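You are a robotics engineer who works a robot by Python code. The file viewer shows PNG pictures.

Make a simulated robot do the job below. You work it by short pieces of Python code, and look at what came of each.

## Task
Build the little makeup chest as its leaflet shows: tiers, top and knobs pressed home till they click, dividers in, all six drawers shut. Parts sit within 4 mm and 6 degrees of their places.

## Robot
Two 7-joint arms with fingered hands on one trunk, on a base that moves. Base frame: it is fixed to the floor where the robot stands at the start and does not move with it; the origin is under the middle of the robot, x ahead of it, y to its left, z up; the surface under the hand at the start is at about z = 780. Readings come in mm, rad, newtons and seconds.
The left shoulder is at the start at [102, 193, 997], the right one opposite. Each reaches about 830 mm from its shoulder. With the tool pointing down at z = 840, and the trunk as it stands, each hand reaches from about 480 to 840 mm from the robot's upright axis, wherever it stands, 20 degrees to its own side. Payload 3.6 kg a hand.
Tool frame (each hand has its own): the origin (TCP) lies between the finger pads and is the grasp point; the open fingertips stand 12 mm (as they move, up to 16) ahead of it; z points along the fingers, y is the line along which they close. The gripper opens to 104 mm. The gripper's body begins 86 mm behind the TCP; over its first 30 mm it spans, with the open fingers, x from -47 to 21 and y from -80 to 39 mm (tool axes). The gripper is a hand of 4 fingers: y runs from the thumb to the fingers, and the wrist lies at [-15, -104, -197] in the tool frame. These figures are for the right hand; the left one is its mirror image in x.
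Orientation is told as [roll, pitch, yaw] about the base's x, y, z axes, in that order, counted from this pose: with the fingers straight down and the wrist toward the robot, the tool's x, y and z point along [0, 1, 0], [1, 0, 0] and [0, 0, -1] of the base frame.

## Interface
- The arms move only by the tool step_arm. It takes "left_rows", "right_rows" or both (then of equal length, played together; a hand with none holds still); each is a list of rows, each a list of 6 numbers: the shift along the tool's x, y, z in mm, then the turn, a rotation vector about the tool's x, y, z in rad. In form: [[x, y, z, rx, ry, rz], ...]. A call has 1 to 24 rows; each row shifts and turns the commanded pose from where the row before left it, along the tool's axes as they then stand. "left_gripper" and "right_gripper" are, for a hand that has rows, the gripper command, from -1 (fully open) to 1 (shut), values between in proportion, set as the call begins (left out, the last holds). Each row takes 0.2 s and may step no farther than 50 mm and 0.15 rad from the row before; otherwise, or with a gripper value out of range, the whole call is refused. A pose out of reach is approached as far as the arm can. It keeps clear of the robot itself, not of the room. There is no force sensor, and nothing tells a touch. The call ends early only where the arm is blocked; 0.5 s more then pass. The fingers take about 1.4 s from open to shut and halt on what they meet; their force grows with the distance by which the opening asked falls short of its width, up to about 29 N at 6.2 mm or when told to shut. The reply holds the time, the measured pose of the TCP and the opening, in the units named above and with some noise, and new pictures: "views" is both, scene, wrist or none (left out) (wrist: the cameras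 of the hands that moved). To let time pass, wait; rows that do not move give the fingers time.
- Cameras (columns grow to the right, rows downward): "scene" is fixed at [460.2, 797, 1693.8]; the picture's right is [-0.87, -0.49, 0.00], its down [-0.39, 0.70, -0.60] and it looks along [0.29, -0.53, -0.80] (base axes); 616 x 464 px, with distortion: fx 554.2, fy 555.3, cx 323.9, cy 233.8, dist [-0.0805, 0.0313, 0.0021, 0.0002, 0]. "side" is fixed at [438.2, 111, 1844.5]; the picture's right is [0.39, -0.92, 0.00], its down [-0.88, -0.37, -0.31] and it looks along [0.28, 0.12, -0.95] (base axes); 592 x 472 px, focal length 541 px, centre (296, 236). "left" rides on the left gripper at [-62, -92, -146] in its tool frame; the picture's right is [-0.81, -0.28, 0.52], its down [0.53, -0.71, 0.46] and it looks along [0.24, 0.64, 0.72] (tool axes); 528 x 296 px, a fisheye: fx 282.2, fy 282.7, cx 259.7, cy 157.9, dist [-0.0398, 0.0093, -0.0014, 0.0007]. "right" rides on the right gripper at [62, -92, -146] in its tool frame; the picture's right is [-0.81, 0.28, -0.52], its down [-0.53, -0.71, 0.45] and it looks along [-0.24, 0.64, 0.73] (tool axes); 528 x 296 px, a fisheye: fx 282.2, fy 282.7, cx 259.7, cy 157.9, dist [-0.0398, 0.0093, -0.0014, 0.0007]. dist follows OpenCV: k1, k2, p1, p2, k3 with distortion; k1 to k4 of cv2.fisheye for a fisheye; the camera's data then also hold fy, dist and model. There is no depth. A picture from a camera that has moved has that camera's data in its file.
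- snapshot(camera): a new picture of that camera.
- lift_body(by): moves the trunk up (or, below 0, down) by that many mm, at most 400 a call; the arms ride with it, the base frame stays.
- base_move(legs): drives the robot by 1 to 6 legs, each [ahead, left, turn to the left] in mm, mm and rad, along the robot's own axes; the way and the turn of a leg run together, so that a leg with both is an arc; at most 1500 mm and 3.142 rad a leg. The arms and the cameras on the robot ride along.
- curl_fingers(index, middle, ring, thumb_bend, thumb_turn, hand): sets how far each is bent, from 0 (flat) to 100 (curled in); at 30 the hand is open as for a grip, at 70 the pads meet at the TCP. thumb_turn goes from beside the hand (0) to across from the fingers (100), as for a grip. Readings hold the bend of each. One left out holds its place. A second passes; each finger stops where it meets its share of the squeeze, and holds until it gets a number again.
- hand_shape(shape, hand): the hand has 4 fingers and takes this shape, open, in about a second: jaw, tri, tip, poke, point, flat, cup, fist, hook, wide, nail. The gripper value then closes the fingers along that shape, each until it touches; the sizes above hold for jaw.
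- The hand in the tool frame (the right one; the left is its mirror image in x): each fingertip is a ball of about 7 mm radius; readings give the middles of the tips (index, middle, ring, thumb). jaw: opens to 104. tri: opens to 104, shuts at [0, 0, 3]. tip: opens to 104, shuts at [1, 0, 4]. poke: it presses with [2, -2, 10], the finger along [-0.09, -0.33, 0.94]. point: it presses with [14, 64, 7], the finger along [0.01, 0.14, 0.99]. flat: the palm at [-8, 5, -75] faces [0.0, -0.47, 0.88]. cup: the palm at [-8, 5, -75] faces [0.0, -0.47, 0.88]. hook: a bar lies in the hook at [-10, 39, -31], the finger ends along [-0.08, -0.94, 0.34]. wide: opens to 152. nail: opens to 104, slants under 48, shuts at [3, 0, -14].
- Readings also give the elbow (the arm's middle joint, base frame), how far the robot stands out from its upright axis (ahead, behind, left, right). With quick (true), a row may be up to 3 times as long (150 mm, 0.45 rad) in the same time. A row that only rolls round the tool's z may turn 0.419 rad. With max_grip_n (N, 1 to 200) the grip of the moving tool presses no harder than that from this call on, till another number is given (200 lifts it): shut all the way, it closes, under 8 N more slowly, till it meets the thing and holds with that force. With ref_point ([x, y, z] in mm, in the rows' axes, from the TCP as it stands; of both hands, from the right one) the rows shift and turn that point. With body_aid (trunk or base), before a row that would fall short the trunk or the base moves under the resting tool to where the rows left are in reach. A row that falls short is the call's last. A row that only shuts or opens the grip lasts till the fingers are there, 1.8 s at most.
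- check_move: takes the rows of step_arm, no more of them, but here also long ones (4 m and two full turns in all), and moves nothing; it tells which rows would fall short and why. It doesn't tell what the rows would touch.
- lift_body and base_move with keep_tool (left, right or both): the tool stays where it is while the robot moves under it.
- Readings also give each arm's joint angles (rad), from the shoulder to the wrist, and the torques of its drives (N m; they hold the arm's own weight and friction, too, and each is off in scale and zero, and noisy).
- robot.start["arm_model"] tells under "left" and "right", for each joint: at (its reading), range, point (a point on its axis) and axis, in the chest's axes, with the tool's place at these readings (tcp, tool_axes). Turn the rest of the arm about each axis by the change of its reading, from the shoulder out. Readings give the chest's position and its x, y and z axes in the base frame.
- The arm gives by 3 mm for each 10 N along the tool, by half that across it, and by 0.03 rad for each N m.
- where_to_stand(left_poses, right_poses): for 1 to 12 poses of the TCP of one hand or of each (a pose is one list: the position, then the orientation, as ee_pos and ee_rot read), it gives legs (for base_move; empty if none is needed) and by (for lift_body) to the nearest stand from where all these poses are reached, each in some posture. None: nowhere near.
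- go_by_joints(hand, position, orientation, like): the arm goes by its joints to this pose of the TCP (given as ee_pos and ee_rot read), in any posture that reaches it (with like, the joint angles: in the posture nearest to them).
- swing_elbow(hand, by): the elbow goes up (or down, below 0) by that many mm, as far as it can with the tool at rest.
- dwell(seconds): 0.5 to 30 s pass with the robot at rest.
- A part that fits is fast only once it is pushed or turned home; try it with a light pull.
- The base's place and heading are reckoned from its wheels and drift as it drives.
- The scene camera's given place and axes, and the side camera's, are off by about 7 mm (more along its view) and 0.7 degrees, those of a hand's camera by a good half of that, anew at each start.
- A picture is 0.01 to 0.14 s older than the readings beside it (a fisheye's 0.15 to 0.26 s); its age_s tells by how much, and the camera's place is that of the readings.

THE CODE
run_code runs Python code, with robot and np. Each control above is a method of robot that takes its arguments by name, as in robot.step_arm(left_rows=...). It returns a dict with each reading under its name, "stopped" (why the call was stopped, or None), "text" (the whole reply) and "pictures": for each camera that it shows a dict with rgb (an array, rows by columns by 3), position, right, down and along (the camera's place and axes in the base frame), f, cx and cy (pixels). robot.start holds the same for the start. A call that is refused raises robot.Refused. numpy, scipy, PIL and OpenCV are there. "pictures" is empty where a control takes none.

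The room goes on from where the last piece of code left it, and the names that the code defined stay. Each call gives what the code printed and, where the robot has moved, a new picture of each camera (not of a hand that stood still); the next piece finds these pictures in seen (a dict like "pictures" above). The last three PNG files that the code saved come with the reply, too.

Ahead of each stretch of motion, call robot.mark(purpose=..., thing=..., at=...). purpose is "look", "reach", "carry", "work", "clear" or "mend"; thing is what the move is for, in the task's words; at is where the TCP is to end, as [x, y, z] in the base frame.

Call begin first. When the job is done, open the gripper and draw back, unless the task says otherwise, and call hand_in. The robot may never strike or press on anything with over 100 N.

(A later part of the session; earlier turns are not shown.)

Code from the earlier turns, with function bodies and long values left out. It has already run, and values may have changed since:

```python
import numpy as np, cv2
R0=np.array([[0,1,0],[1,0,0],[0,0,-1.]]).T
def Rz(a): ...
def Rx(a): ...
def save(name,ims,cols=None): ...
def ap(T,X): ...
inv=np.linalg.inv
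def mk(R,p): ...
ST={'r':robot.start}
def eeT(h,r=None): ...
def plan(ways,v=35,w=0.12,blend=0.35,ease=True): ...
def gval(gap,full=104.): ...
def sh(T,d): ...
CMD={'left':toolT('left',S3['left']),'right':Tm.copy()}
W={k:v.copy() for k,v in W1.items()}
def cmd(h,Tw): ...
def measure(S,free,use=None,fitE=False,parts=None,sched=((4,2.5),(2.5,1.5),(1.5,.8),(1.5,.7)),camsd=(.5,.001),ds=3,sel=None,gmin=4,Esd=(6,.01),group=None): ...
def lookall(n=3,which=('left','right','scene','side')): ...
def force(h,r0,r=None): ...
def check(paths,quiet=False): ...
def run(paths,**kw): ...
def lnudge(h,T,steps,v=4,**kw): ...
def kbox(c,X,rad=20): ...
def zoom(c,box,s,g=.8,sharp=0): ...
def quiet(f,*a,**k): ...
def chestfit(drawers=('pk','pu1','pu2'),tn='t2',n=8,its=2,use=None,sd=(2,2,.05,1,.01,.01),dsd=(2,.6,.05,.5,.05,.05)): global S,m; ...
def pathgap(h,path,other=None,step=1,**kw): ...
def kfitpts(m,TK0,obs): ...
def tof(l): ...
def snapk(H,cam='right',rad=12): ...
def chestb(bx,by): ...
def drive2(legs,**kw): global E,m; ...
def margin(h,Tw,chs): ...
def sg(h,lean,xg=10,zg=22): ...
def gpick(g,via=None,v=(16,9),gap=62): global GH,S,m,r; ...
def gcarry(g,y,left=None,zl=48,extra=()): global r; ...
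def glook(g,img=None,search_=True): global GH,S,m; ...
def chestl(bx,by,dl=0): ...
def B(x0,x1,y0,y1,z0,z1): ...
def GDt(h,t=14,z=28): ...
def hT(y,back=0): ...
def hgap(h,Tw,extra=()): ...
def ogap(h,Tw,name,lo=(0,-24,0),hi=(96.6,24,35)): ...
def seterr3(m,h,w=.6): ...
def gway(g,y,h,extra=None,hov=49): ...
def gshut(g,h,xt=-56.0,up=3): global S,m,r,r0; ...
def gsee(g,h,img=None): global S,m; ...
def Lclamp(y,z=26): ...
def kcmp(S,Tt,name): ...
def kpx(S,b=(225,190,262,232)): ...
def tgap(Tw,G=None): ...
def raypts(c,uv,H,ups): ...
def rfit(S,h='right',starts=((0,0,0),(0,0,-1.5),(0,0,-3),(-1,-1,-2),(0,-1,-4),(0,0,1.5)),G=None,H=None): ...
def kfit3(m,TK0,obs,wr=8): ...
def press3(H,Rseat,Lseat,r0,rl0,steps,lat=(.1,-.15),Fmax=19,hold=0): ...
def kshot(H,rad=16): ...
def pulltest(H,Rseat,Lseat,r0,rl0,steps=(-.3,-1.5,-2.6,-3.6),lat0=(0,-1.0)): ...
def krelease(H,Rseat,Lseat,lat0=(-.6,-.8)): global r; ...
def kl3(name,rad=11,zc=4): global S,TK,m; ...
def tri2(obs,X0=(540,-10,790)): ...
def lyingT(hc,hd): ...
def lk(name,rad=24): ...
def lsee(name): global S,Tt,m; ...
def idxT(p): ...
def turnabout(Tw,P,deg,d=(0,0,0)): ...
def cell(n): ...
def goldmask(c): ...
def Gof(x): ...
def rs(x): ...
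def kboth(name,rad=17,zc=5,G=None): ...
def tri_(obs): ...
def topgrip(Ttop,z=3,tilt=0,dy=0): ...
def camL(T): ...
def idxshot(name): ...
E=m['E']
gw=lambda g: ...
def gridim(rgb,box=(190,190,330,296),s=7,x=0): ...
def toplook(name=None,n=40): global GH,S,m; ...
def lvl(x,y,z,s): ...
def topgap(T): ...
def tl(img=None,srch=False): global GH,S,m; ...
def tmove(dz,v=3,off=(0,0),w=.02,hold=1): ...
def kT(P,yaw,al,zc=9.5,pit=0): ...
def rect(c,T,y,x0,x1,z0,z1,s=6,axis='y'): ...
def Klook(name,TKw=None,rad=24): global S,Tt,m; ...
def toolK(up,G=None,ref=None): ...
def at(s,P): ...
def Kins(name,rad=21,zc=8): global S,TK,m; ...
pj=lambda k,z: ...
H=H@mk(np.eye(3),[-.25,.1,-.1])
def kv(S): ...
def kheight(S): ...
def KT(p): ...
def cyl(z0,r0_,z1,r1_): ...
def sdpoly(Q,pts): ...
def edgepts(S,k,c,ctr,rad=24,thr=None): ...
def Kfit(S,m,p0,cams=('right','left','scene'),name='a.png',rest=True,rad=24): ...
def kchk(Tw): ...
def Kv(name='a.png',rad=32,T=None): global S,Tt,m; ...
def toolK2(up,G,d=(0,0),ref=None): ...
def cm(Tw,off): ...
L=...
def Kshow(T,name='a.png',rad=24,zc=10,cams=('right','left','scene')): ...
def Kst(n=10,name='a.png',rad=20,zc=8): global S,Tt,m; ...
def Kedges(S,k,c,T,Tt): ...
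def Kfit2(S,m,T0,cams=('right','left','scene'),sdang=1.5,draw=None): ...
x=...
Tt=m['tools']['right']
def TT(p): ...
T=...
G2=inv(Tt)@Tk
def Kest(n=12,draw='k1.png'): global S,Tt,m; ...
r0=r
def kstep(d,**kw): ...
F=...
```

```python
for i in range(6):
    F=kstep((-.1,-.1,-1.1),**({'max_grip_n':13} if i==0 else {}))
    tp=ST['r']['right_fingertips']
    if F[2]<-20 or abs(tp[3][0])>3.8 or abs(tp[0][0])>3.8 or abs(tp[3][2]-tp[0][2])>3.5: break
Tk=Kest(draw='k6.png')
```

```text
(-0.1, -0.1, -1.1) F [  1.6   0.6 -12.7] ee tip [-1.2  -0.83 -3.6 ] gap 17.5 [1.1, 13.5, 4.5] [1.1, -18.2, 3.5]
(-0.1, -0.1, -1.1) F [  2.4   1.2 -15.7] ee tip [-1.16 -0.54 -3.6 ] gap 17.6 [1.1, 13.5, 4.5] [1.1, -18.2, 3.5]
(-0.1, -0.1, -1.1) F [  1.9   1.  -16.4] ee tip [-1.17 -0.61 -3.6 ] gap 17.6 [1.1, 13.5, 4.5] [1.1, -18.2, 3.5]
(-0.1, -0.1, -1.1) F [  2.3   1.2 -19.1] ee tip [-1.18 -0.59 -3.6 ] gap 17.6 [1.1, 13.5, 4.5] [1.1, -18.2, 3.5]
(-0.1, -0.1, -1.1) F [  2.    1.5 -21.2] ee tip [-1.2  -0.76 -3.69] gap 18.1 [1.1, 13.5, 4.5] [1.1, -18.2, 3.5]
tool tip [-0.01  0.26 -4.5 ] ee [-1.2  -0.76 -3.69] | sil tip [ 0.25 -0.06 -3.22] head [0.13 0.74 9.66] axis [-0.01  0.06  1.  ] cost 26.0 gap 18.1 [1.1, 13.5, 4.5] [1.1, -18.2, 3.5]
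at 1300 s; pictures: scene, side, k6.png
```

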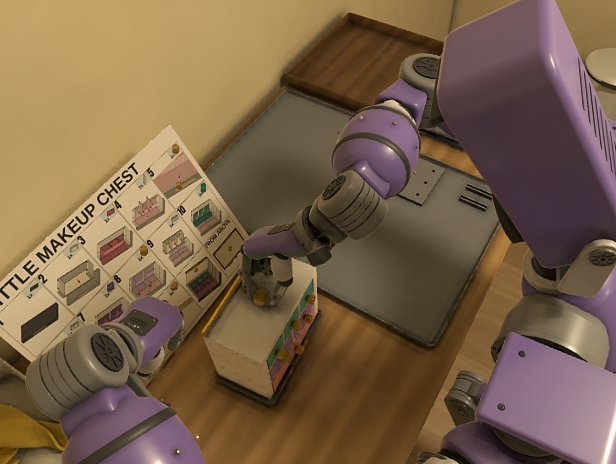

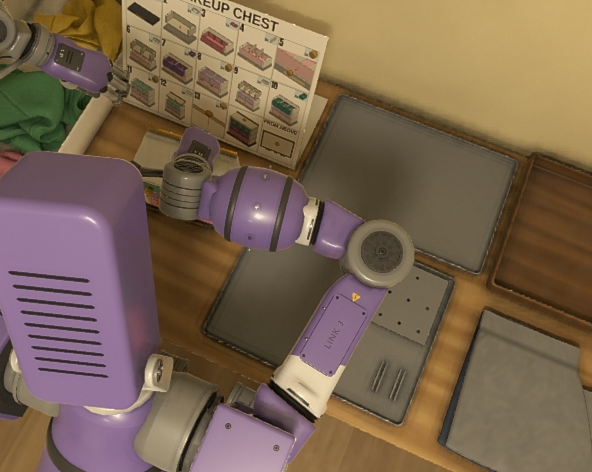

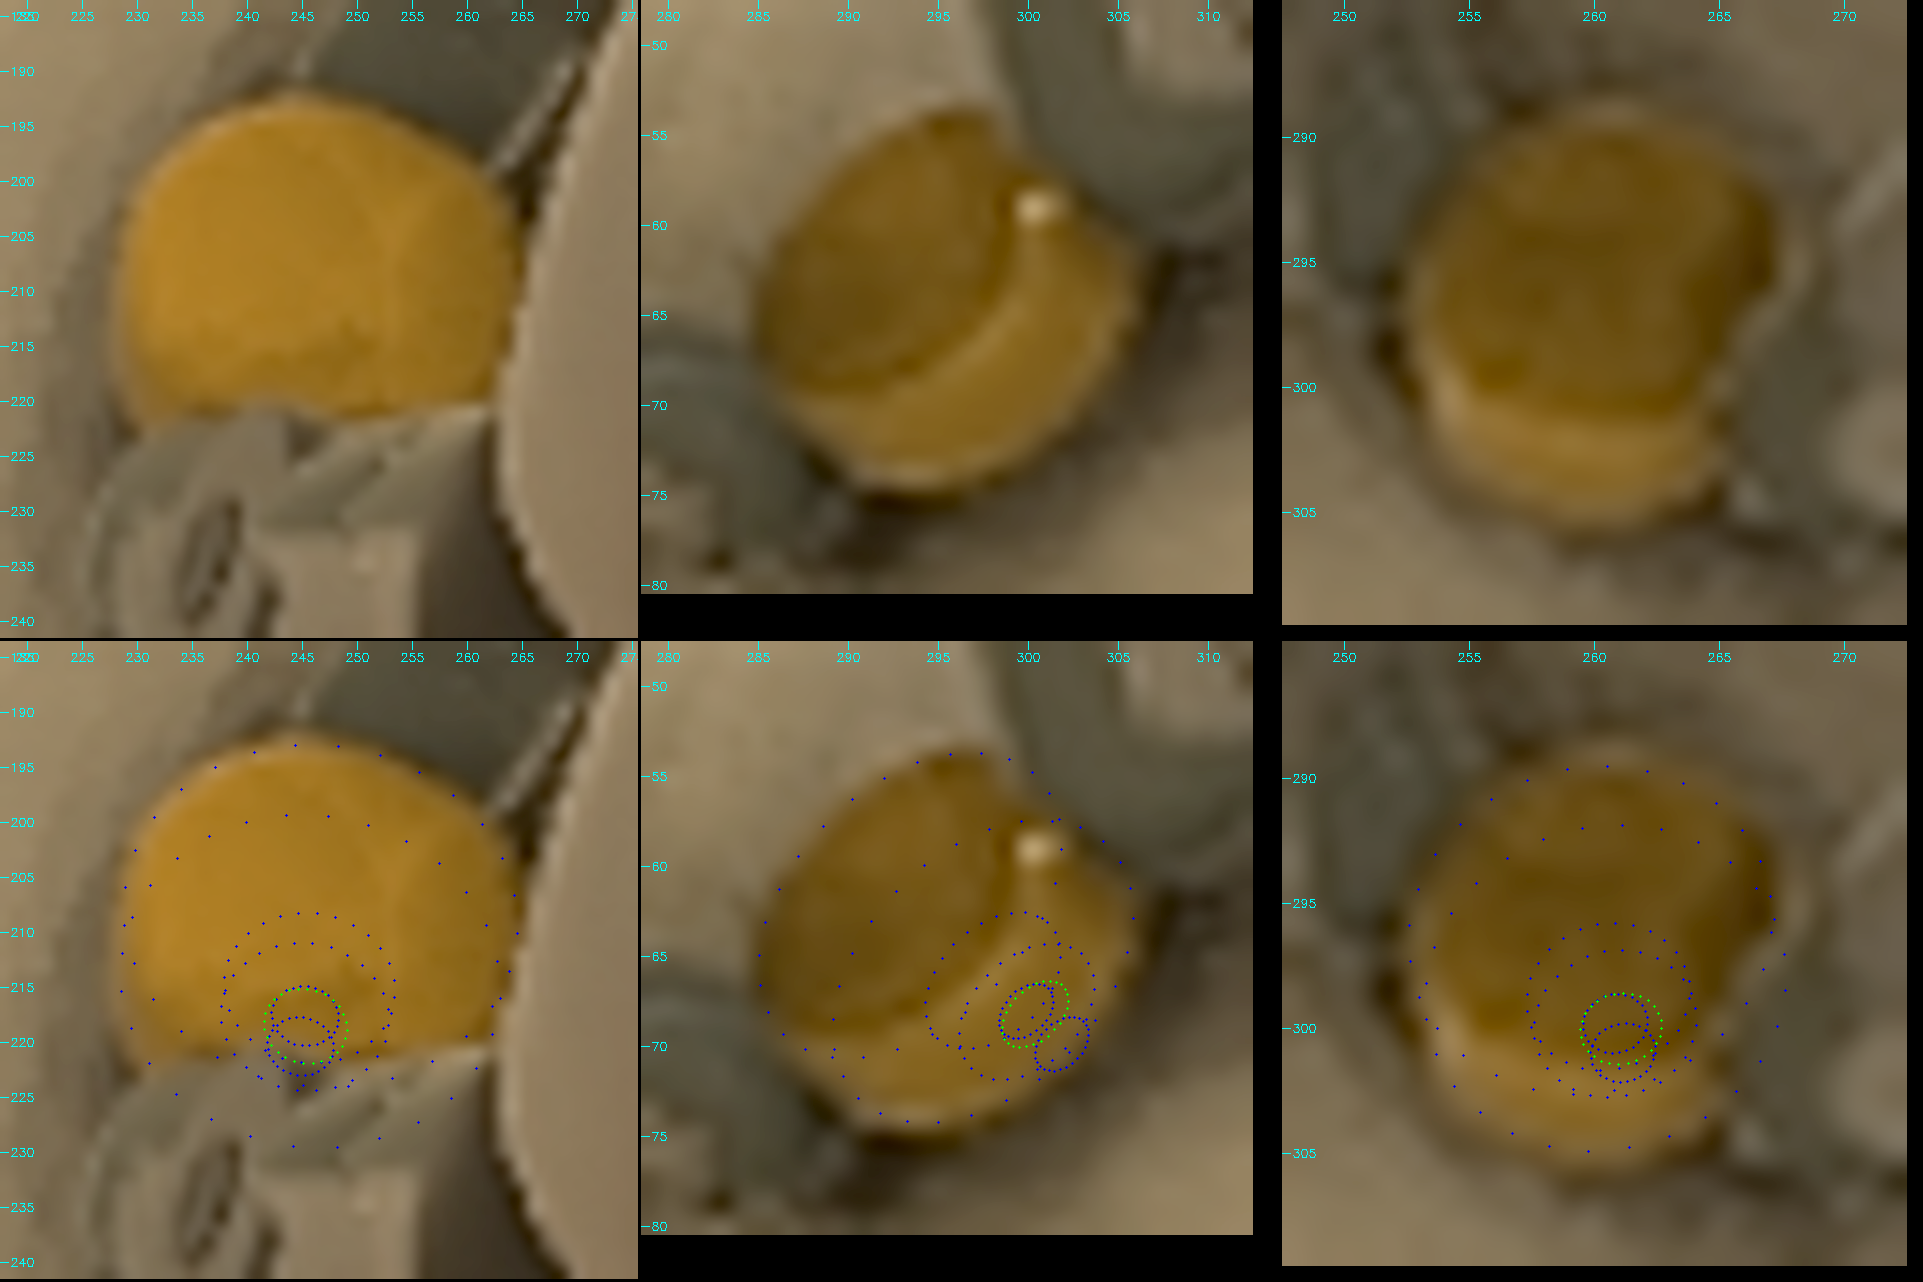

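```python
r=lnudge('right',H,[(.7,.7,7.5)],v=3,hold=0,show=False)
F=H[:3,:3].T@force('right',r0); print(F.round(1))
for i in range(6):
    F=kstep((.05,.05,.9),**({'max_grip_n':8} if i==0 else {}))
    if F[2]>2.4: break
Tk=Kest(draw='k7.png'); print(H[:3,:3].T@force('right',r0))
```

```text
[-0.3  0.3 -4.6]
(0.05, 0.05, 0.9) F [ 0.2 -0.6 -5.8] ee tip [-0.82 -0.43 -3.2 ] gap 17.0 [-0.3, 14.4, 3.9] [0.9, -17.9, 2.2]
(0.05, 0.05, 0.9) F [-0.1  0.5 -5.1] ee tip [-0.74 -0.37 -3.2 ] gap 18.0 [1.3, 13.0, 3.9] [0.9, -17.9, 2.2]
(0.05, 0.05, 0.9) F [-0.6 -0.5 -2.9] ee tip [-0.75 -0.47 -3.1 ] gap 18.0 [1.3, 13.0, 3.9] [1.5, -18.0, 3.2]
(0.05, 0.05, 0.9) F [-1.9 -0.3 -0.7] ee tip [-0.83 -0.29 -3.01] gap 18.0 [1.3, 13.0, 3.9] [1.5, -18.0, 3.2]
(0.05, 0.05, 0.9) F [-0.7 -0.4  1.7] ee tip [ 0.32 -0.49 -2.  ] gap 18.0 [0.3, 14.2, 3.8] [1.5, -18.0, 3.2]
(0.05, 0.05, 0.9) F [0.1 0.2 4.3] ee tip [ 0.43 -0.4  -1.51] gap 17.4 [1.6, 13.8, 4.3] [0.8, -19.3, 2.3]
tool tip [ 0.53  0.79 -3.28] ee [ 0.43 -0.4  -1.51] | sil tip [ 0.39  0.12 -3.23] head [0.1  0.85 9.65] axis [-0.02  0.06  1.  ] cost 36.1 gap 17.4 [1.6, 13.8, 4.3] [0.8, -19.3, 2.3]
[0.12 0.19 4.3 ]
at 1304 s; pictures: scene, side, k7.png
```

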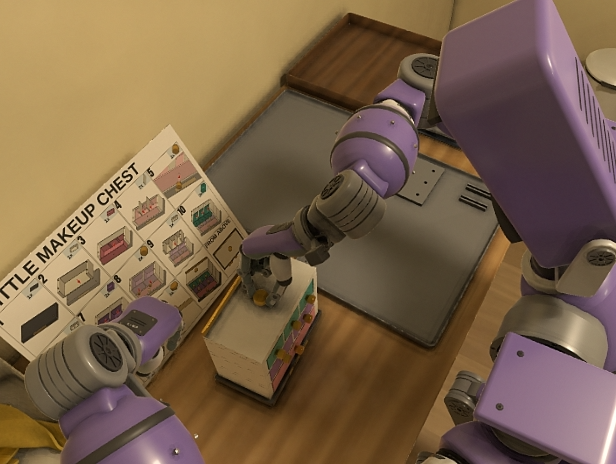

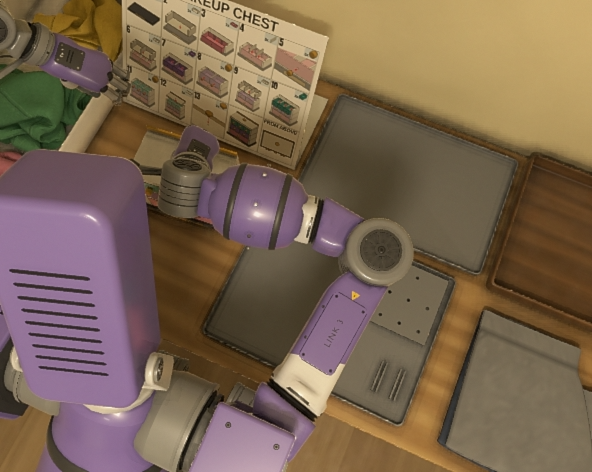

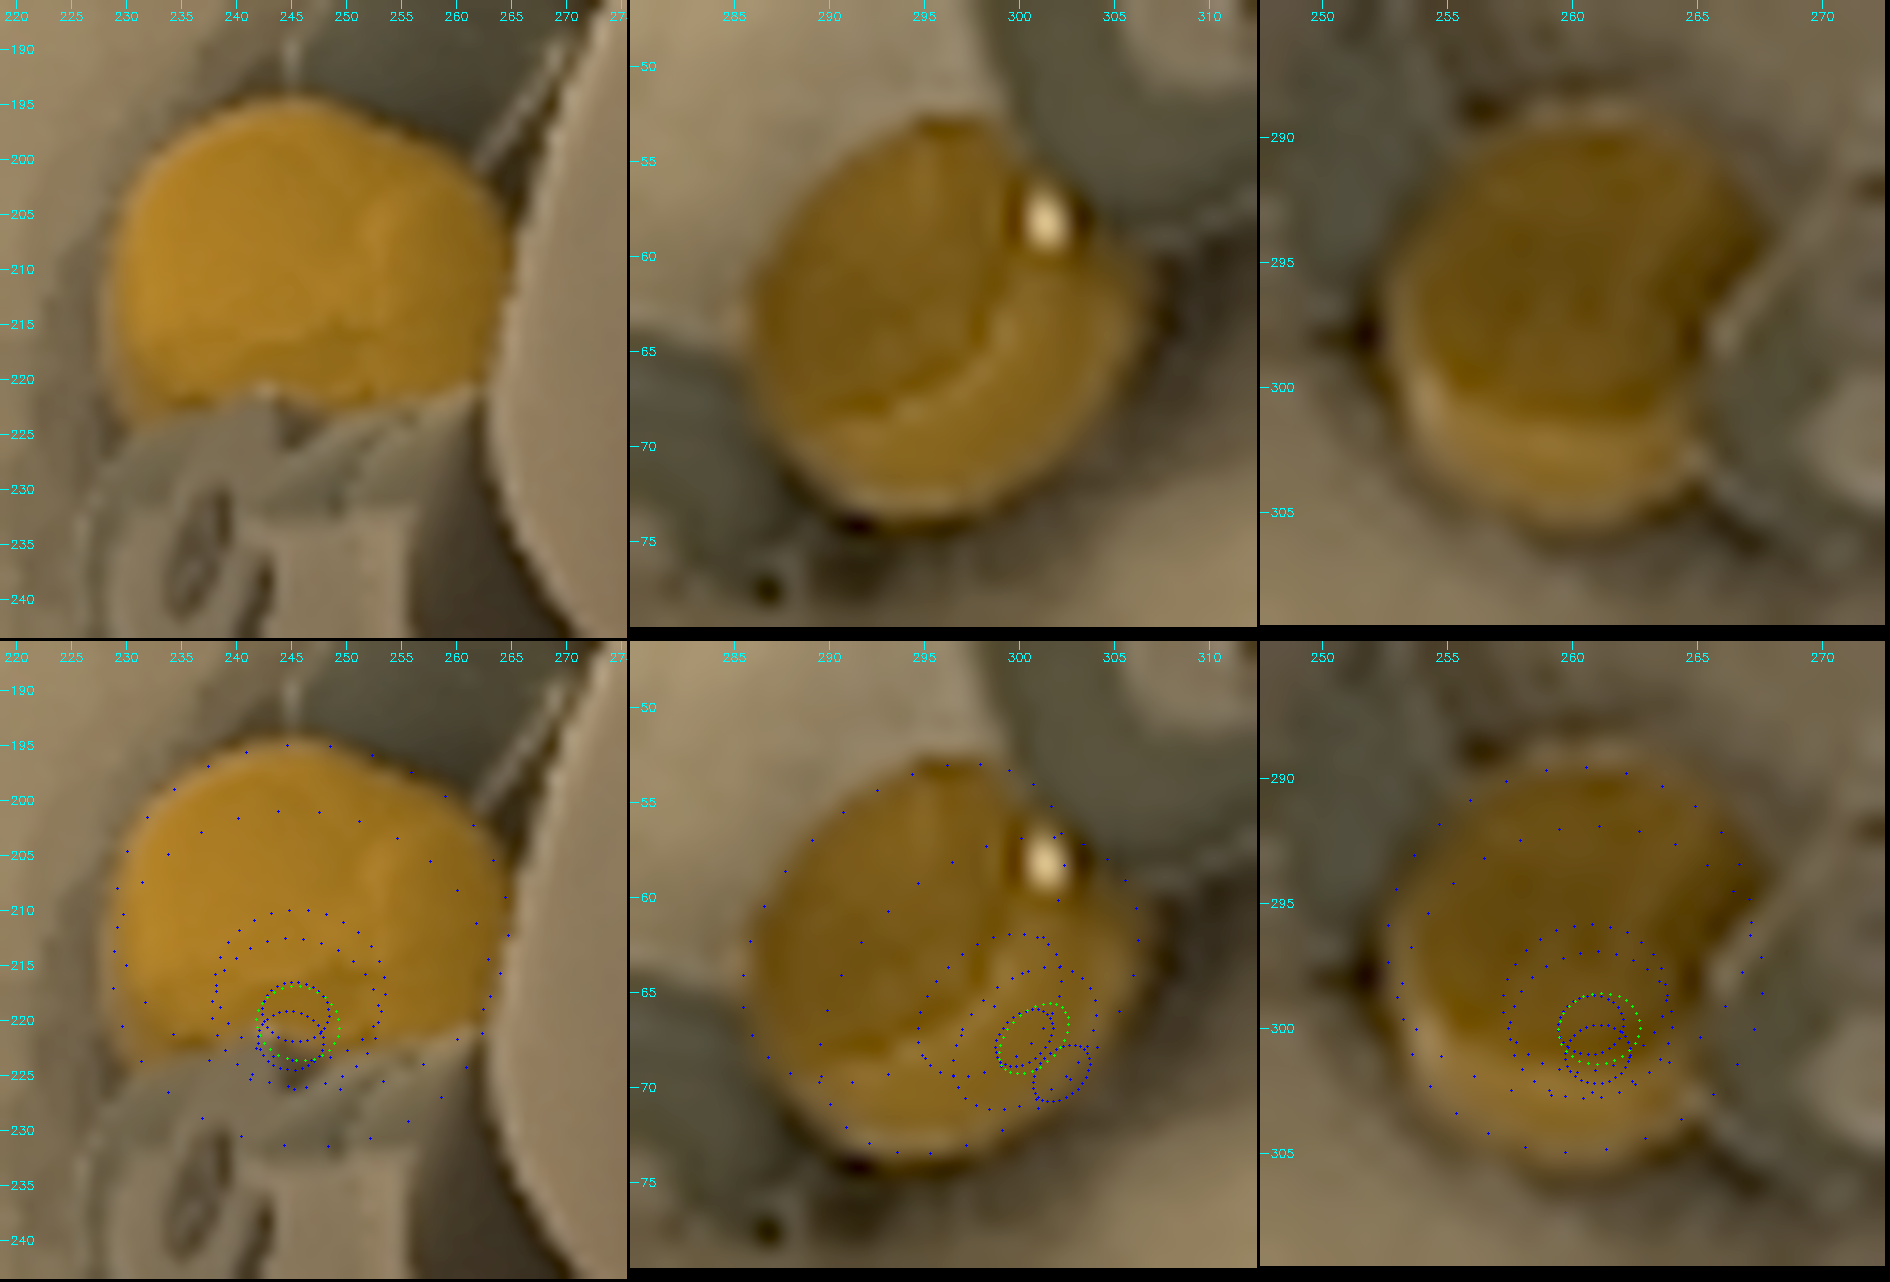

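```python
F=kstep((0,0,-2.3))
T0=CMD['right'].copy(); T1=sh(T0,[0,-6,45])
robot.mark(purpose='clear',thing='big knob',at=(E@T1)[:3,3].round().tolist())
p=plan({'right':[T1]},v=16); p['right']=[T0]*3+p['right']
r=run(p,grip={'right':gval(50)},max_grip_n=200,hold=2,show=False)
S=lookall(12); m=quiet(measure,S,{},camsd=(2,.003)); Tt=m['tools']['right']
T,x=Kfit2(S,m,H@mk(np.eye(3),[0,0,.5]),sdang=3); L=inv(H)@T; print(ap(L,[0,0,8.9]).round(2),L[:3,2].round(3),x.round(2))
Kshow(H,'k8.png',22,8)
```

```text
(0, 0, -2.3) F [ 1.   1.3 -0.4] ee tip [ 0.36 -0.49 -1.91] gap 17.0 [1.6, 13.8, 4.3] [0.8, -19.3, 2.3]
Traceback (most recent call last):
  File "code493", line 7, in <module>
    T,x=Kfit2(S,m,H@mk(np.eye(3),[0,0,.5]),sdang=3); L=inv(H)@T; print(ap(L,[0,0,8.9]).round(2),L[:3,2].round(3),x.round(2))
        ~~~~~^^^^^^^^^^^^^^^^^^^^^^^^^^^^^^^^^^^^^^
  File "code483", line 21, in Kfit2
    s=least_squares(res,np.zeros(5+len(cams)),loss='soft_l1'); T=TT(s.x)
  File "code483", line 19, in res
    T=TT(p); o=[(sdpoly(proj(m['cams'][k],ap(T,KP[2])),ob[k][0])-p[5+i])/.4 for i,k in enumerate(cams)]
                 ~~~~~~^^^^^^^^^^^^^^^^^^^^^^^^^^^^^^^^^^^^^^^^^
  File "code475", line 12, in sdpoly
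    h=ConvexHull(Q); return (pts@h.equations[:,:2].T+h.equations[:,2]).max(1)
                             ~~~^~~~~~~~~~~~~~~~~~~~
ValueError: matmul: Input operand 1 has a mismatch in its core dimension 0, with gufunc signature (n?,k),(k,m?)->(n?,m?) (size 2 is different from 0)
at 1308 s; pictures: scene, right, side
```

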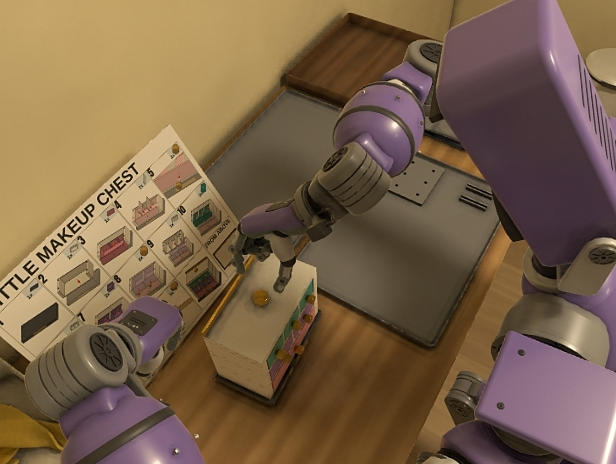

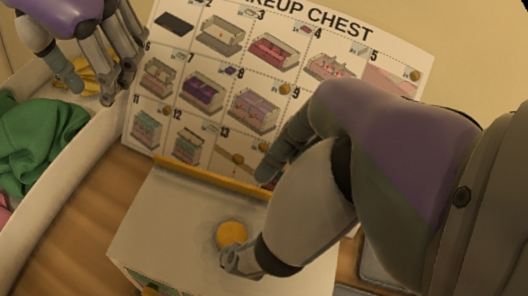

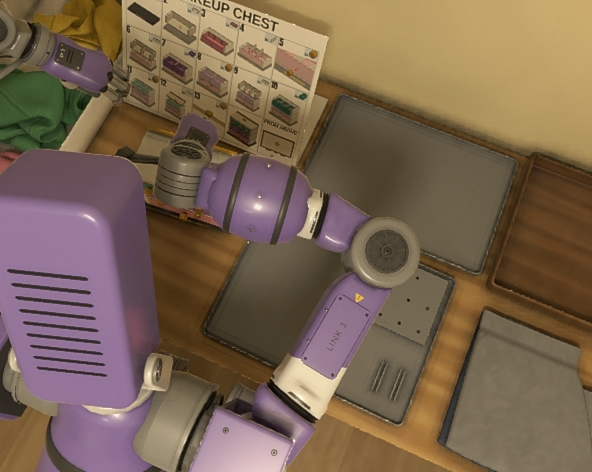

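```python
T,x=Kfit2(S,m,H@mk(np.eye(3),[0,0,.5]),cams=('left','scene'),sdang=3); L=inv(H)@T; print(ap(L,[0,0,8.9]).round(2),L[:3,2].round(3),x.round(2))
Kshow(H,'k8.png',22,8)
print(W)
print((E@CMD['right']).round(1),(E@CMD['left']).round(1), E.round(3))
print({k:v for k,v in ST['r'].items() if k not in('text','pictures')})
```

```text
[ 0.16 -0.03  9.28] [-0.01  0.07  1.  ] [ 0.16 -0.03 -0.12 -3.82 -0.45  0.03  0.07]
{'base': array([759.08, 463.76, 798.87,   4.57,   0.02,   0.02]), 't1': array([759.08, 463.77, 798.87,   4.31,   0.02,   0.02]), 't3': array([759.51, 463.75, 886.09,   4.38,   0.02,   0.02]), 'top': array([759.55, 463.82, 931.97,   4.36,  -0.  ,   0.05]), 'pk': array([707.9 , 459.43, 802.94,   4.45,   0.12,   0.02]), 'pu1': array([713.12, 420.32, 846.36,   4.15,   0.02,   0.03]), 'pu2': array([706.76, 498.18, 846.41,   4.62,  -0.01,  -0.04]), 'g1': array([710.03, 459.42, 890.1 ,   4.19,   0.04,   0.05]), 'g2': array([705.34, 512.  , 890.14,   4.44,   0.  ,   0.05]), 'g3': array([713.66, 408.08, 890.46,   4.32,   0.01,   0.04]), 'dv1': array([752.84, 487.17, 805.97,   5.48,   0.54,  -0.08]), 'dv2': array([757.88, 434.71, 806.04,   5.48,   0.54,  -0.08]), 'hold': array([722.54, -22.1 , 792.28,  -2.11,   0.01,   0.  ]), 't2': array([759.49, 463.77, 842.29,   4.38,   0.02,   0.02])}
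[[  -0.     1.    -0.   761.9]
 [   0.9    0.     0.4  457. ]
 [   0.4    0.    -0.9 1003.3]
 [   0.     0.     0.     1. ]] [[   1.     0.2    0.2  804.8]
 [   0.2   -1.     0.   627.6]
 [   0.2   -0.    -1.  1009.1]
 [   0.     0.     0.     1. ]] [[ 1.    0.01  0.   -2.36]
 [-0.01  1.    0.    2.17]
 [ 0.    0.    1.    0.  ]
 [ 0.    0.    0.    1.  ]]
{'stopped': None, 't': 1307.5, 'left_ee_pos': [804.8, 629.9, 1006.7], 'left_ee_rot': [0.206, 0.005, -1.396], 'left_finger_gap': 23.3, 'left_shape': 'jaw', 'left_bend': [61.0, 61.0, 61.0, 60.0, 100.0], 'left_fingertips': [[-5.9, 19.1, 4.7], [10.1, 18.3, 3.6], [28.4, 19.8, 0.5], [0.2, -20.4, 3.2]], 'left_joint angles': [2.046, 1.213, -1.107, 1.637, 1.986, -1.422, -1.004], 'left_joint torques': [10.12, 1.28, 6.64, -0.18, 0.42, 0.54, -0.01], 'left_elbow': [502.7, 808.4, 1097.4], 'right_ee_pos': [761.0, 459.1, 1000.2], 'right_ee_rot': [0.382, -0.002, 0.035], 'right_finger_gap': 49.7, 'right_shape': 'tip', 'right_bend': [50.0, 93.0, 95.0, 52.0, 100.0], 'right_fingertips': [[0.5, 31.5, 4.5], [-9.6, -4.2, -48.0], [-25.0, -6.9, -56.4], [0.4, -32.4, 3.5]], 'right_joint angles': [2.246, 0.276, -1.401, 1.988, 1.049, -1.457, 1.817], 'right_joint torques': [14.61, 0.55, 7.88, -0.74, -0.63, 0.19, 0.0], 'right_elbow': [676.1, 82.2, 1132.0], "right joints allow a turn about the tool's z of": [1.745, -4.014], 'trunk travel left (down, up)': [-326.0, 210.0], 'robot x, y, heading': [291.6, 333.1, -0.001], 'stands out': [559.0, 279.0, 543.0, 309.0], 'chest position': [354.3, 330.3, 1107.5], 'chest axes': [[0.8405, 0.0014, -0.5418], [-0.0017, 1.0, 0.0], [0.5418, 0.0009, 0.8405]]}
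at 1308 s; pictures: k8.png
```

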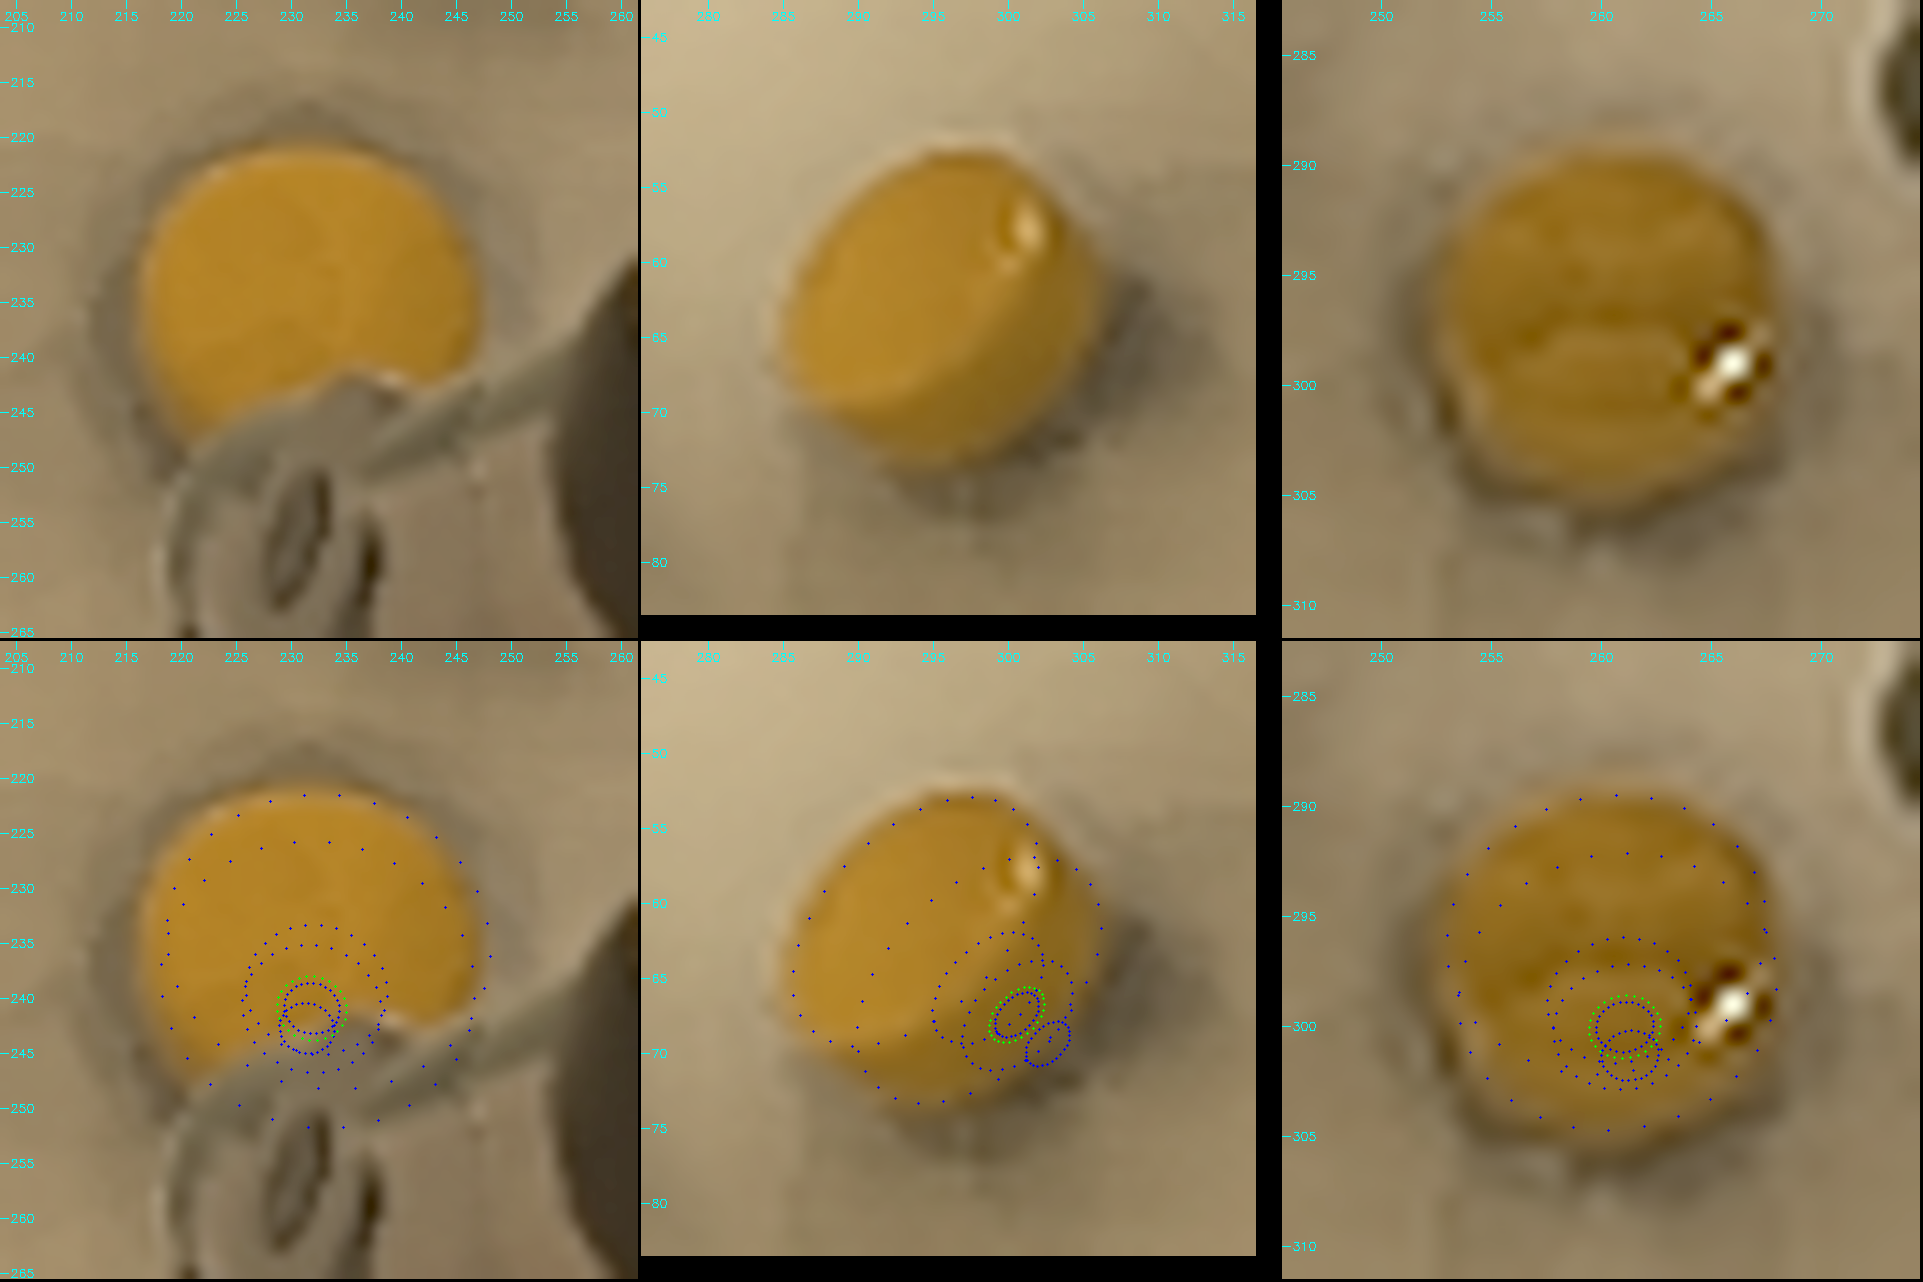

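```python
TR=cmd('right',mk(Rz(np.radians(40))@Rx(np.radians(10))@R0,np.array([630,290,1020.])))
TL=sh(CMD['left'],[-125,45,40])
p=plan({'right':[sh(CMD['right'],[-25,-45,25]),TR],'left':[sh(CMD['left'],[-35,14,20]),TL]},v=32,w=.1)
print(len(p['right']),check(p)); pathgap('right',p['right'],other=p['left'],step=2); pathgap('left',p['left'],other=p['right'],step=2)
```

```text
10 rows: every row is in reach
10 True
0 [754.0, 444.0, 1011.0] chest (101, 20) arm (125, 20, 19) table 210 q [2.3, 0.3, -1.4, 2.0, 1.1, -1.5, 1.8]
2 [726.0, 400.0, 1028.0] chest (117, 20) arm (176, 20, 16) table 227 q [2.3, 0.5, -1.3, 2.2, 1.2, -1.5, 1.8]
4 [697.0, 366.0, 1026.0] chest (115, 20) arm (214, 19, 16) table 225 q [2.3, 0.6, -1.3, 2.3, 1.3, -1.4, 1.6]
6 [667.0, 332.0, 1024.0] chest (122, 20) arm (220, 21, 0) table 223 q [2.3, 0.7, -1.2, 2.4, 1.4, -1.4, 1.3]
8 [638.0, 297.0, 1022.0] chest (140, 19) arm (235, 21, 0) table 221 q [2.2, 0.9, -1.2, 2.5, 1.5, -1.3, 1.1]
9 [631.0, 290.0, 1021.0] chest (143, 19) arm (241, 21, 0) table 221 q [2.2, 0.9, -1.1, 2.5, 1.6, -1.3, 1.0]
0 [794.0, 632.0, 1015.0] chest (123, 20) arm (125, 19, 20) table 214 q [2.1, 1.2, -1.1, 1.7, 2.0, -1.4, -1.0]
2 [761.0, 645.0, 1031.0] chest (145, 20) arm (176, 16, 20) table 230 q [2.1, 1.3, -1.1, 1.7, 2.1, -1.5, -1.0]
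4 [736.0, 654.0, 1037.0] chest (155, 20) arm (214, 16, 19) table 236 q [2.1, 1.4, -1.1, 1.8, 2.1, -1.5, -1.0]
6 [711.0, 662.0, 1042.0] chest (165, 19) arm (220, 0, 21) table 241 q [2.1, 1.5, -1.0, 1.9, 2.1, -1.5, -1.0]
8 [686.0, 671.0, 1048.0] chest (175, 19) arm (235, 0, 21) table 247 q [2.1, 1.6, -1.0, 1.9, 2.2, -1.5, -1.0]
9 [680.0, 673.0, 1049.0] chest (177, 19) arm (241, 0, 21) table 248 q [2.1, 1.6, -1.0, 1.9, 2.2, -1.5, -1.0]
at 1308 s; pictures: scene, side
```

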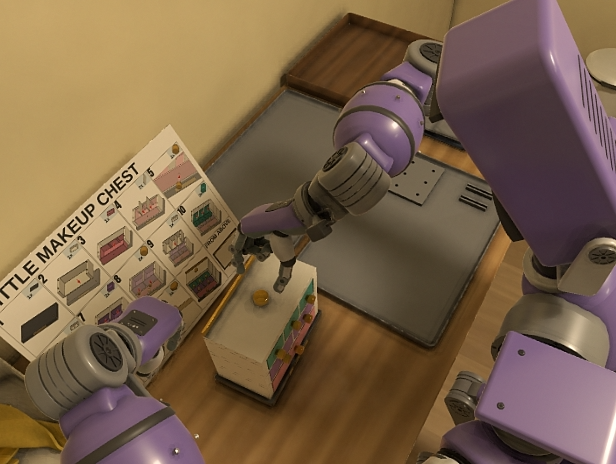

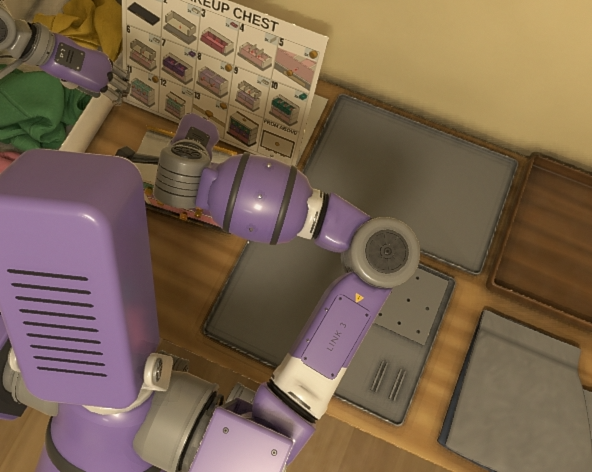

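```python
TR=cmd('right',mk(Rz(np.radians(42))@Rx(np.radians(5))@R0,np.array([675,255,1015.])))
p=plan({'right':[sh(CMD['right'],[-18,-50,22]),TR],'left':[sh(CMD['left'],[-35,14,20]),TL]},v=32,w=.1)
pathgap('right',p['right'],other=p['left'],step=3)
robot.mark(purpose='clear',thing='makeup chest',at=(E@TR)[:3,3].round().tolist())
r=run(p,grip={'right':-1,'left':-1},max_grip_n=200,hold=2,show=False)
print(r['stopped'],r['right_ee_pos'],r['left_ee_pos'],r['right_finger_gap'],r['left_finger_gap'])
chestfit(('pk','pu1','pu2','g1','g2','g3'),'t3',n=12,its=1)
ims=[]
for k in('right','left','scene','side'):
    c=m['cams'][k]; b=kbox(c,np.array([745,463,880.]),135); s_=max(2,int(900/(b[2]-b[0]))); ims.append(zoom(S[k],b,s_,.7,.4))
save('f1.png',ims,2)
```

```text
0 [757.0, 443.0, 1010.0] chest (99, 20) arm (125, 20, 19) table 209 q [2.3, 0.3, -1.4, 2.0, 1.1, -1.5, 1.8]
3 [730.0, 376.0, 1024.0] chest (113, 20) arm (202, 20, 16) table 223 q [2.3, 0.5, -1.3, 2.2, 1.2, -1.4, 1.6]
6 [705.0, 320.0, 1020.0] chest (117, 20) arm (245, 21, 0) table 219 q [2.3, 0.8, -1.3, 2.3, 1.4, -1.4, 1.2]
9 [680.0, 263.0, 1017.0] chest (143, 20) arm (275, 0, 0) table 216 q [2.2, 1.0, -1.2, 2.4, 1.5, -1.3, 0.8]
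10 [676.0, 255.0, 1016.0] chest (149, 20) arm (275, 0, 0) table 215 q [2.2, 1.0, -1.2, 2.4, 1.6, -1.3, 0.8]
None [674.5, 256.3, 1015.7] [679.5, 674.3, 1045.2] 103.4 95.3
n 5897 med 0.239
t3 [759.7  463.81 886.09   4.39   0.03   0.02] d [ 0.19  0.06 -0.    0.01  0.   -0.  ] sd [0.1  0.14 0.05 0.05 0.01 0.01]
cams {'left': [-0.56, -0.38, 0.03, -0.02, 0.05, 0.07], 'right': [-0.42, 0.61, 0.79, -0.02, 0.02, -0.01], 'scene': [-0.03, -0.0, -0.01, 0.01, -0.01, -0.0], 'side': [0.01, -0.09, -0.03, 0.03, 0.0, 0.0]} E [ 0. -0. -0.]
n 5781 med 0.235
t3 [759.63 463.84 886.08   4.41   0.03   0.02] d [-0.07  0.03 -0.01  0.02  0.   -0.  ] sd [0.1  0.14 0.05 0.05 0.01 0.01]
pk [708.   459.53 802.94   4.19   0.13   0.02] d [-0.09  0.05 -0.   -0.28  0.01  0.  ] sd [0.16 0.46 0.05 0.15 0.05 0.05]
pu1 [713.7  420.53 846.36   4.15   0.02   0.02] d [ 0.38  0.16  0.   -0.01 -0.   -0.  ] sd [0.53 0.58 0.05 0.49 0.05 0.05]
pu2 [706.35 498.27 846.41   4.65  -0.01  -0.04] d [-0.59  0.03 -0.    0.02 -0.   -0.  ] sd [1.69 0.6  0.05 0.5  0.05 0.05]
g1 [710.57 459.43 890.1    4.2    0.04   0.05] d [ 0.35 -0.04  0.   -0.    0.    0.  ] sd [0.29 0.59 0.05 0.47 0.05 0.05]
g2 [706.26 512.05 890.14   4.47   0.     0.05] d [ 0.74 -0.    0.    0.02 -0.   -0.  ] sd [0.34 0.55 0.05 0.48 0.05 0.05]
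g3 [714.5  407.72 890.46   4.51   0.01   0.04] d [ 0.64 -0.42 -0.    0.19  0.    0.  ] sd [0.2  0.41 0.05 0.42 0.05 0.05]
cams {'left': [-0.61, -0.41, -0.0, -0.03, 0.06, 0.06], 'right': [-0.36, 0.55, 0.66, -0.02, 0.0, -0.0], 'scene': [-0.05, -0.02, -0.02, 0.01, -0.01, 0.0], 'side': [0.02, -0.12, -0.04, 0.03, 0.0, 0.0]} E [ 0. -0. -0.]
pk rel [-51.38  -0.44   4.05  -0.15   0.1    0.  ] back bottom [45.22 -0.7   3.89] back top [45.28 -0.7  36.89]
pu1 rel [-49.11 -39.66   4.07  -0.25  -0.     0.  ] back bottom [ 47.49 -40.09   4.07] back top [ 47.49 -40.1   37.07]
pu2 rel [-50.46  38.41   4.09   0.24  -0.04  -0.06] back bottom [46.14 38.82  4.16] back top [46.12 38.86 37.16]
g1 rel [-49.26  -0.63   4.    -0.21   0.01   0.03] back bottom [47.34 -0.99  3.98] back top [47.34 -1.   36.98]
g2 rel [-49.51  52.17   4.02   0.06  -0.02   0.03] back bottom [47.09 52.27  4.06] back top [47.08 52.25 37.06]
g3 rel [-49.31 -52.49   4.38   0.1   -0.01   0.02] back bottom [ 47.29 -52.31   4.4 ] back top [ 47.28 -52.32  37.4 ]
at 1334 s; pictures: scene, right, left, side, f1.png
```

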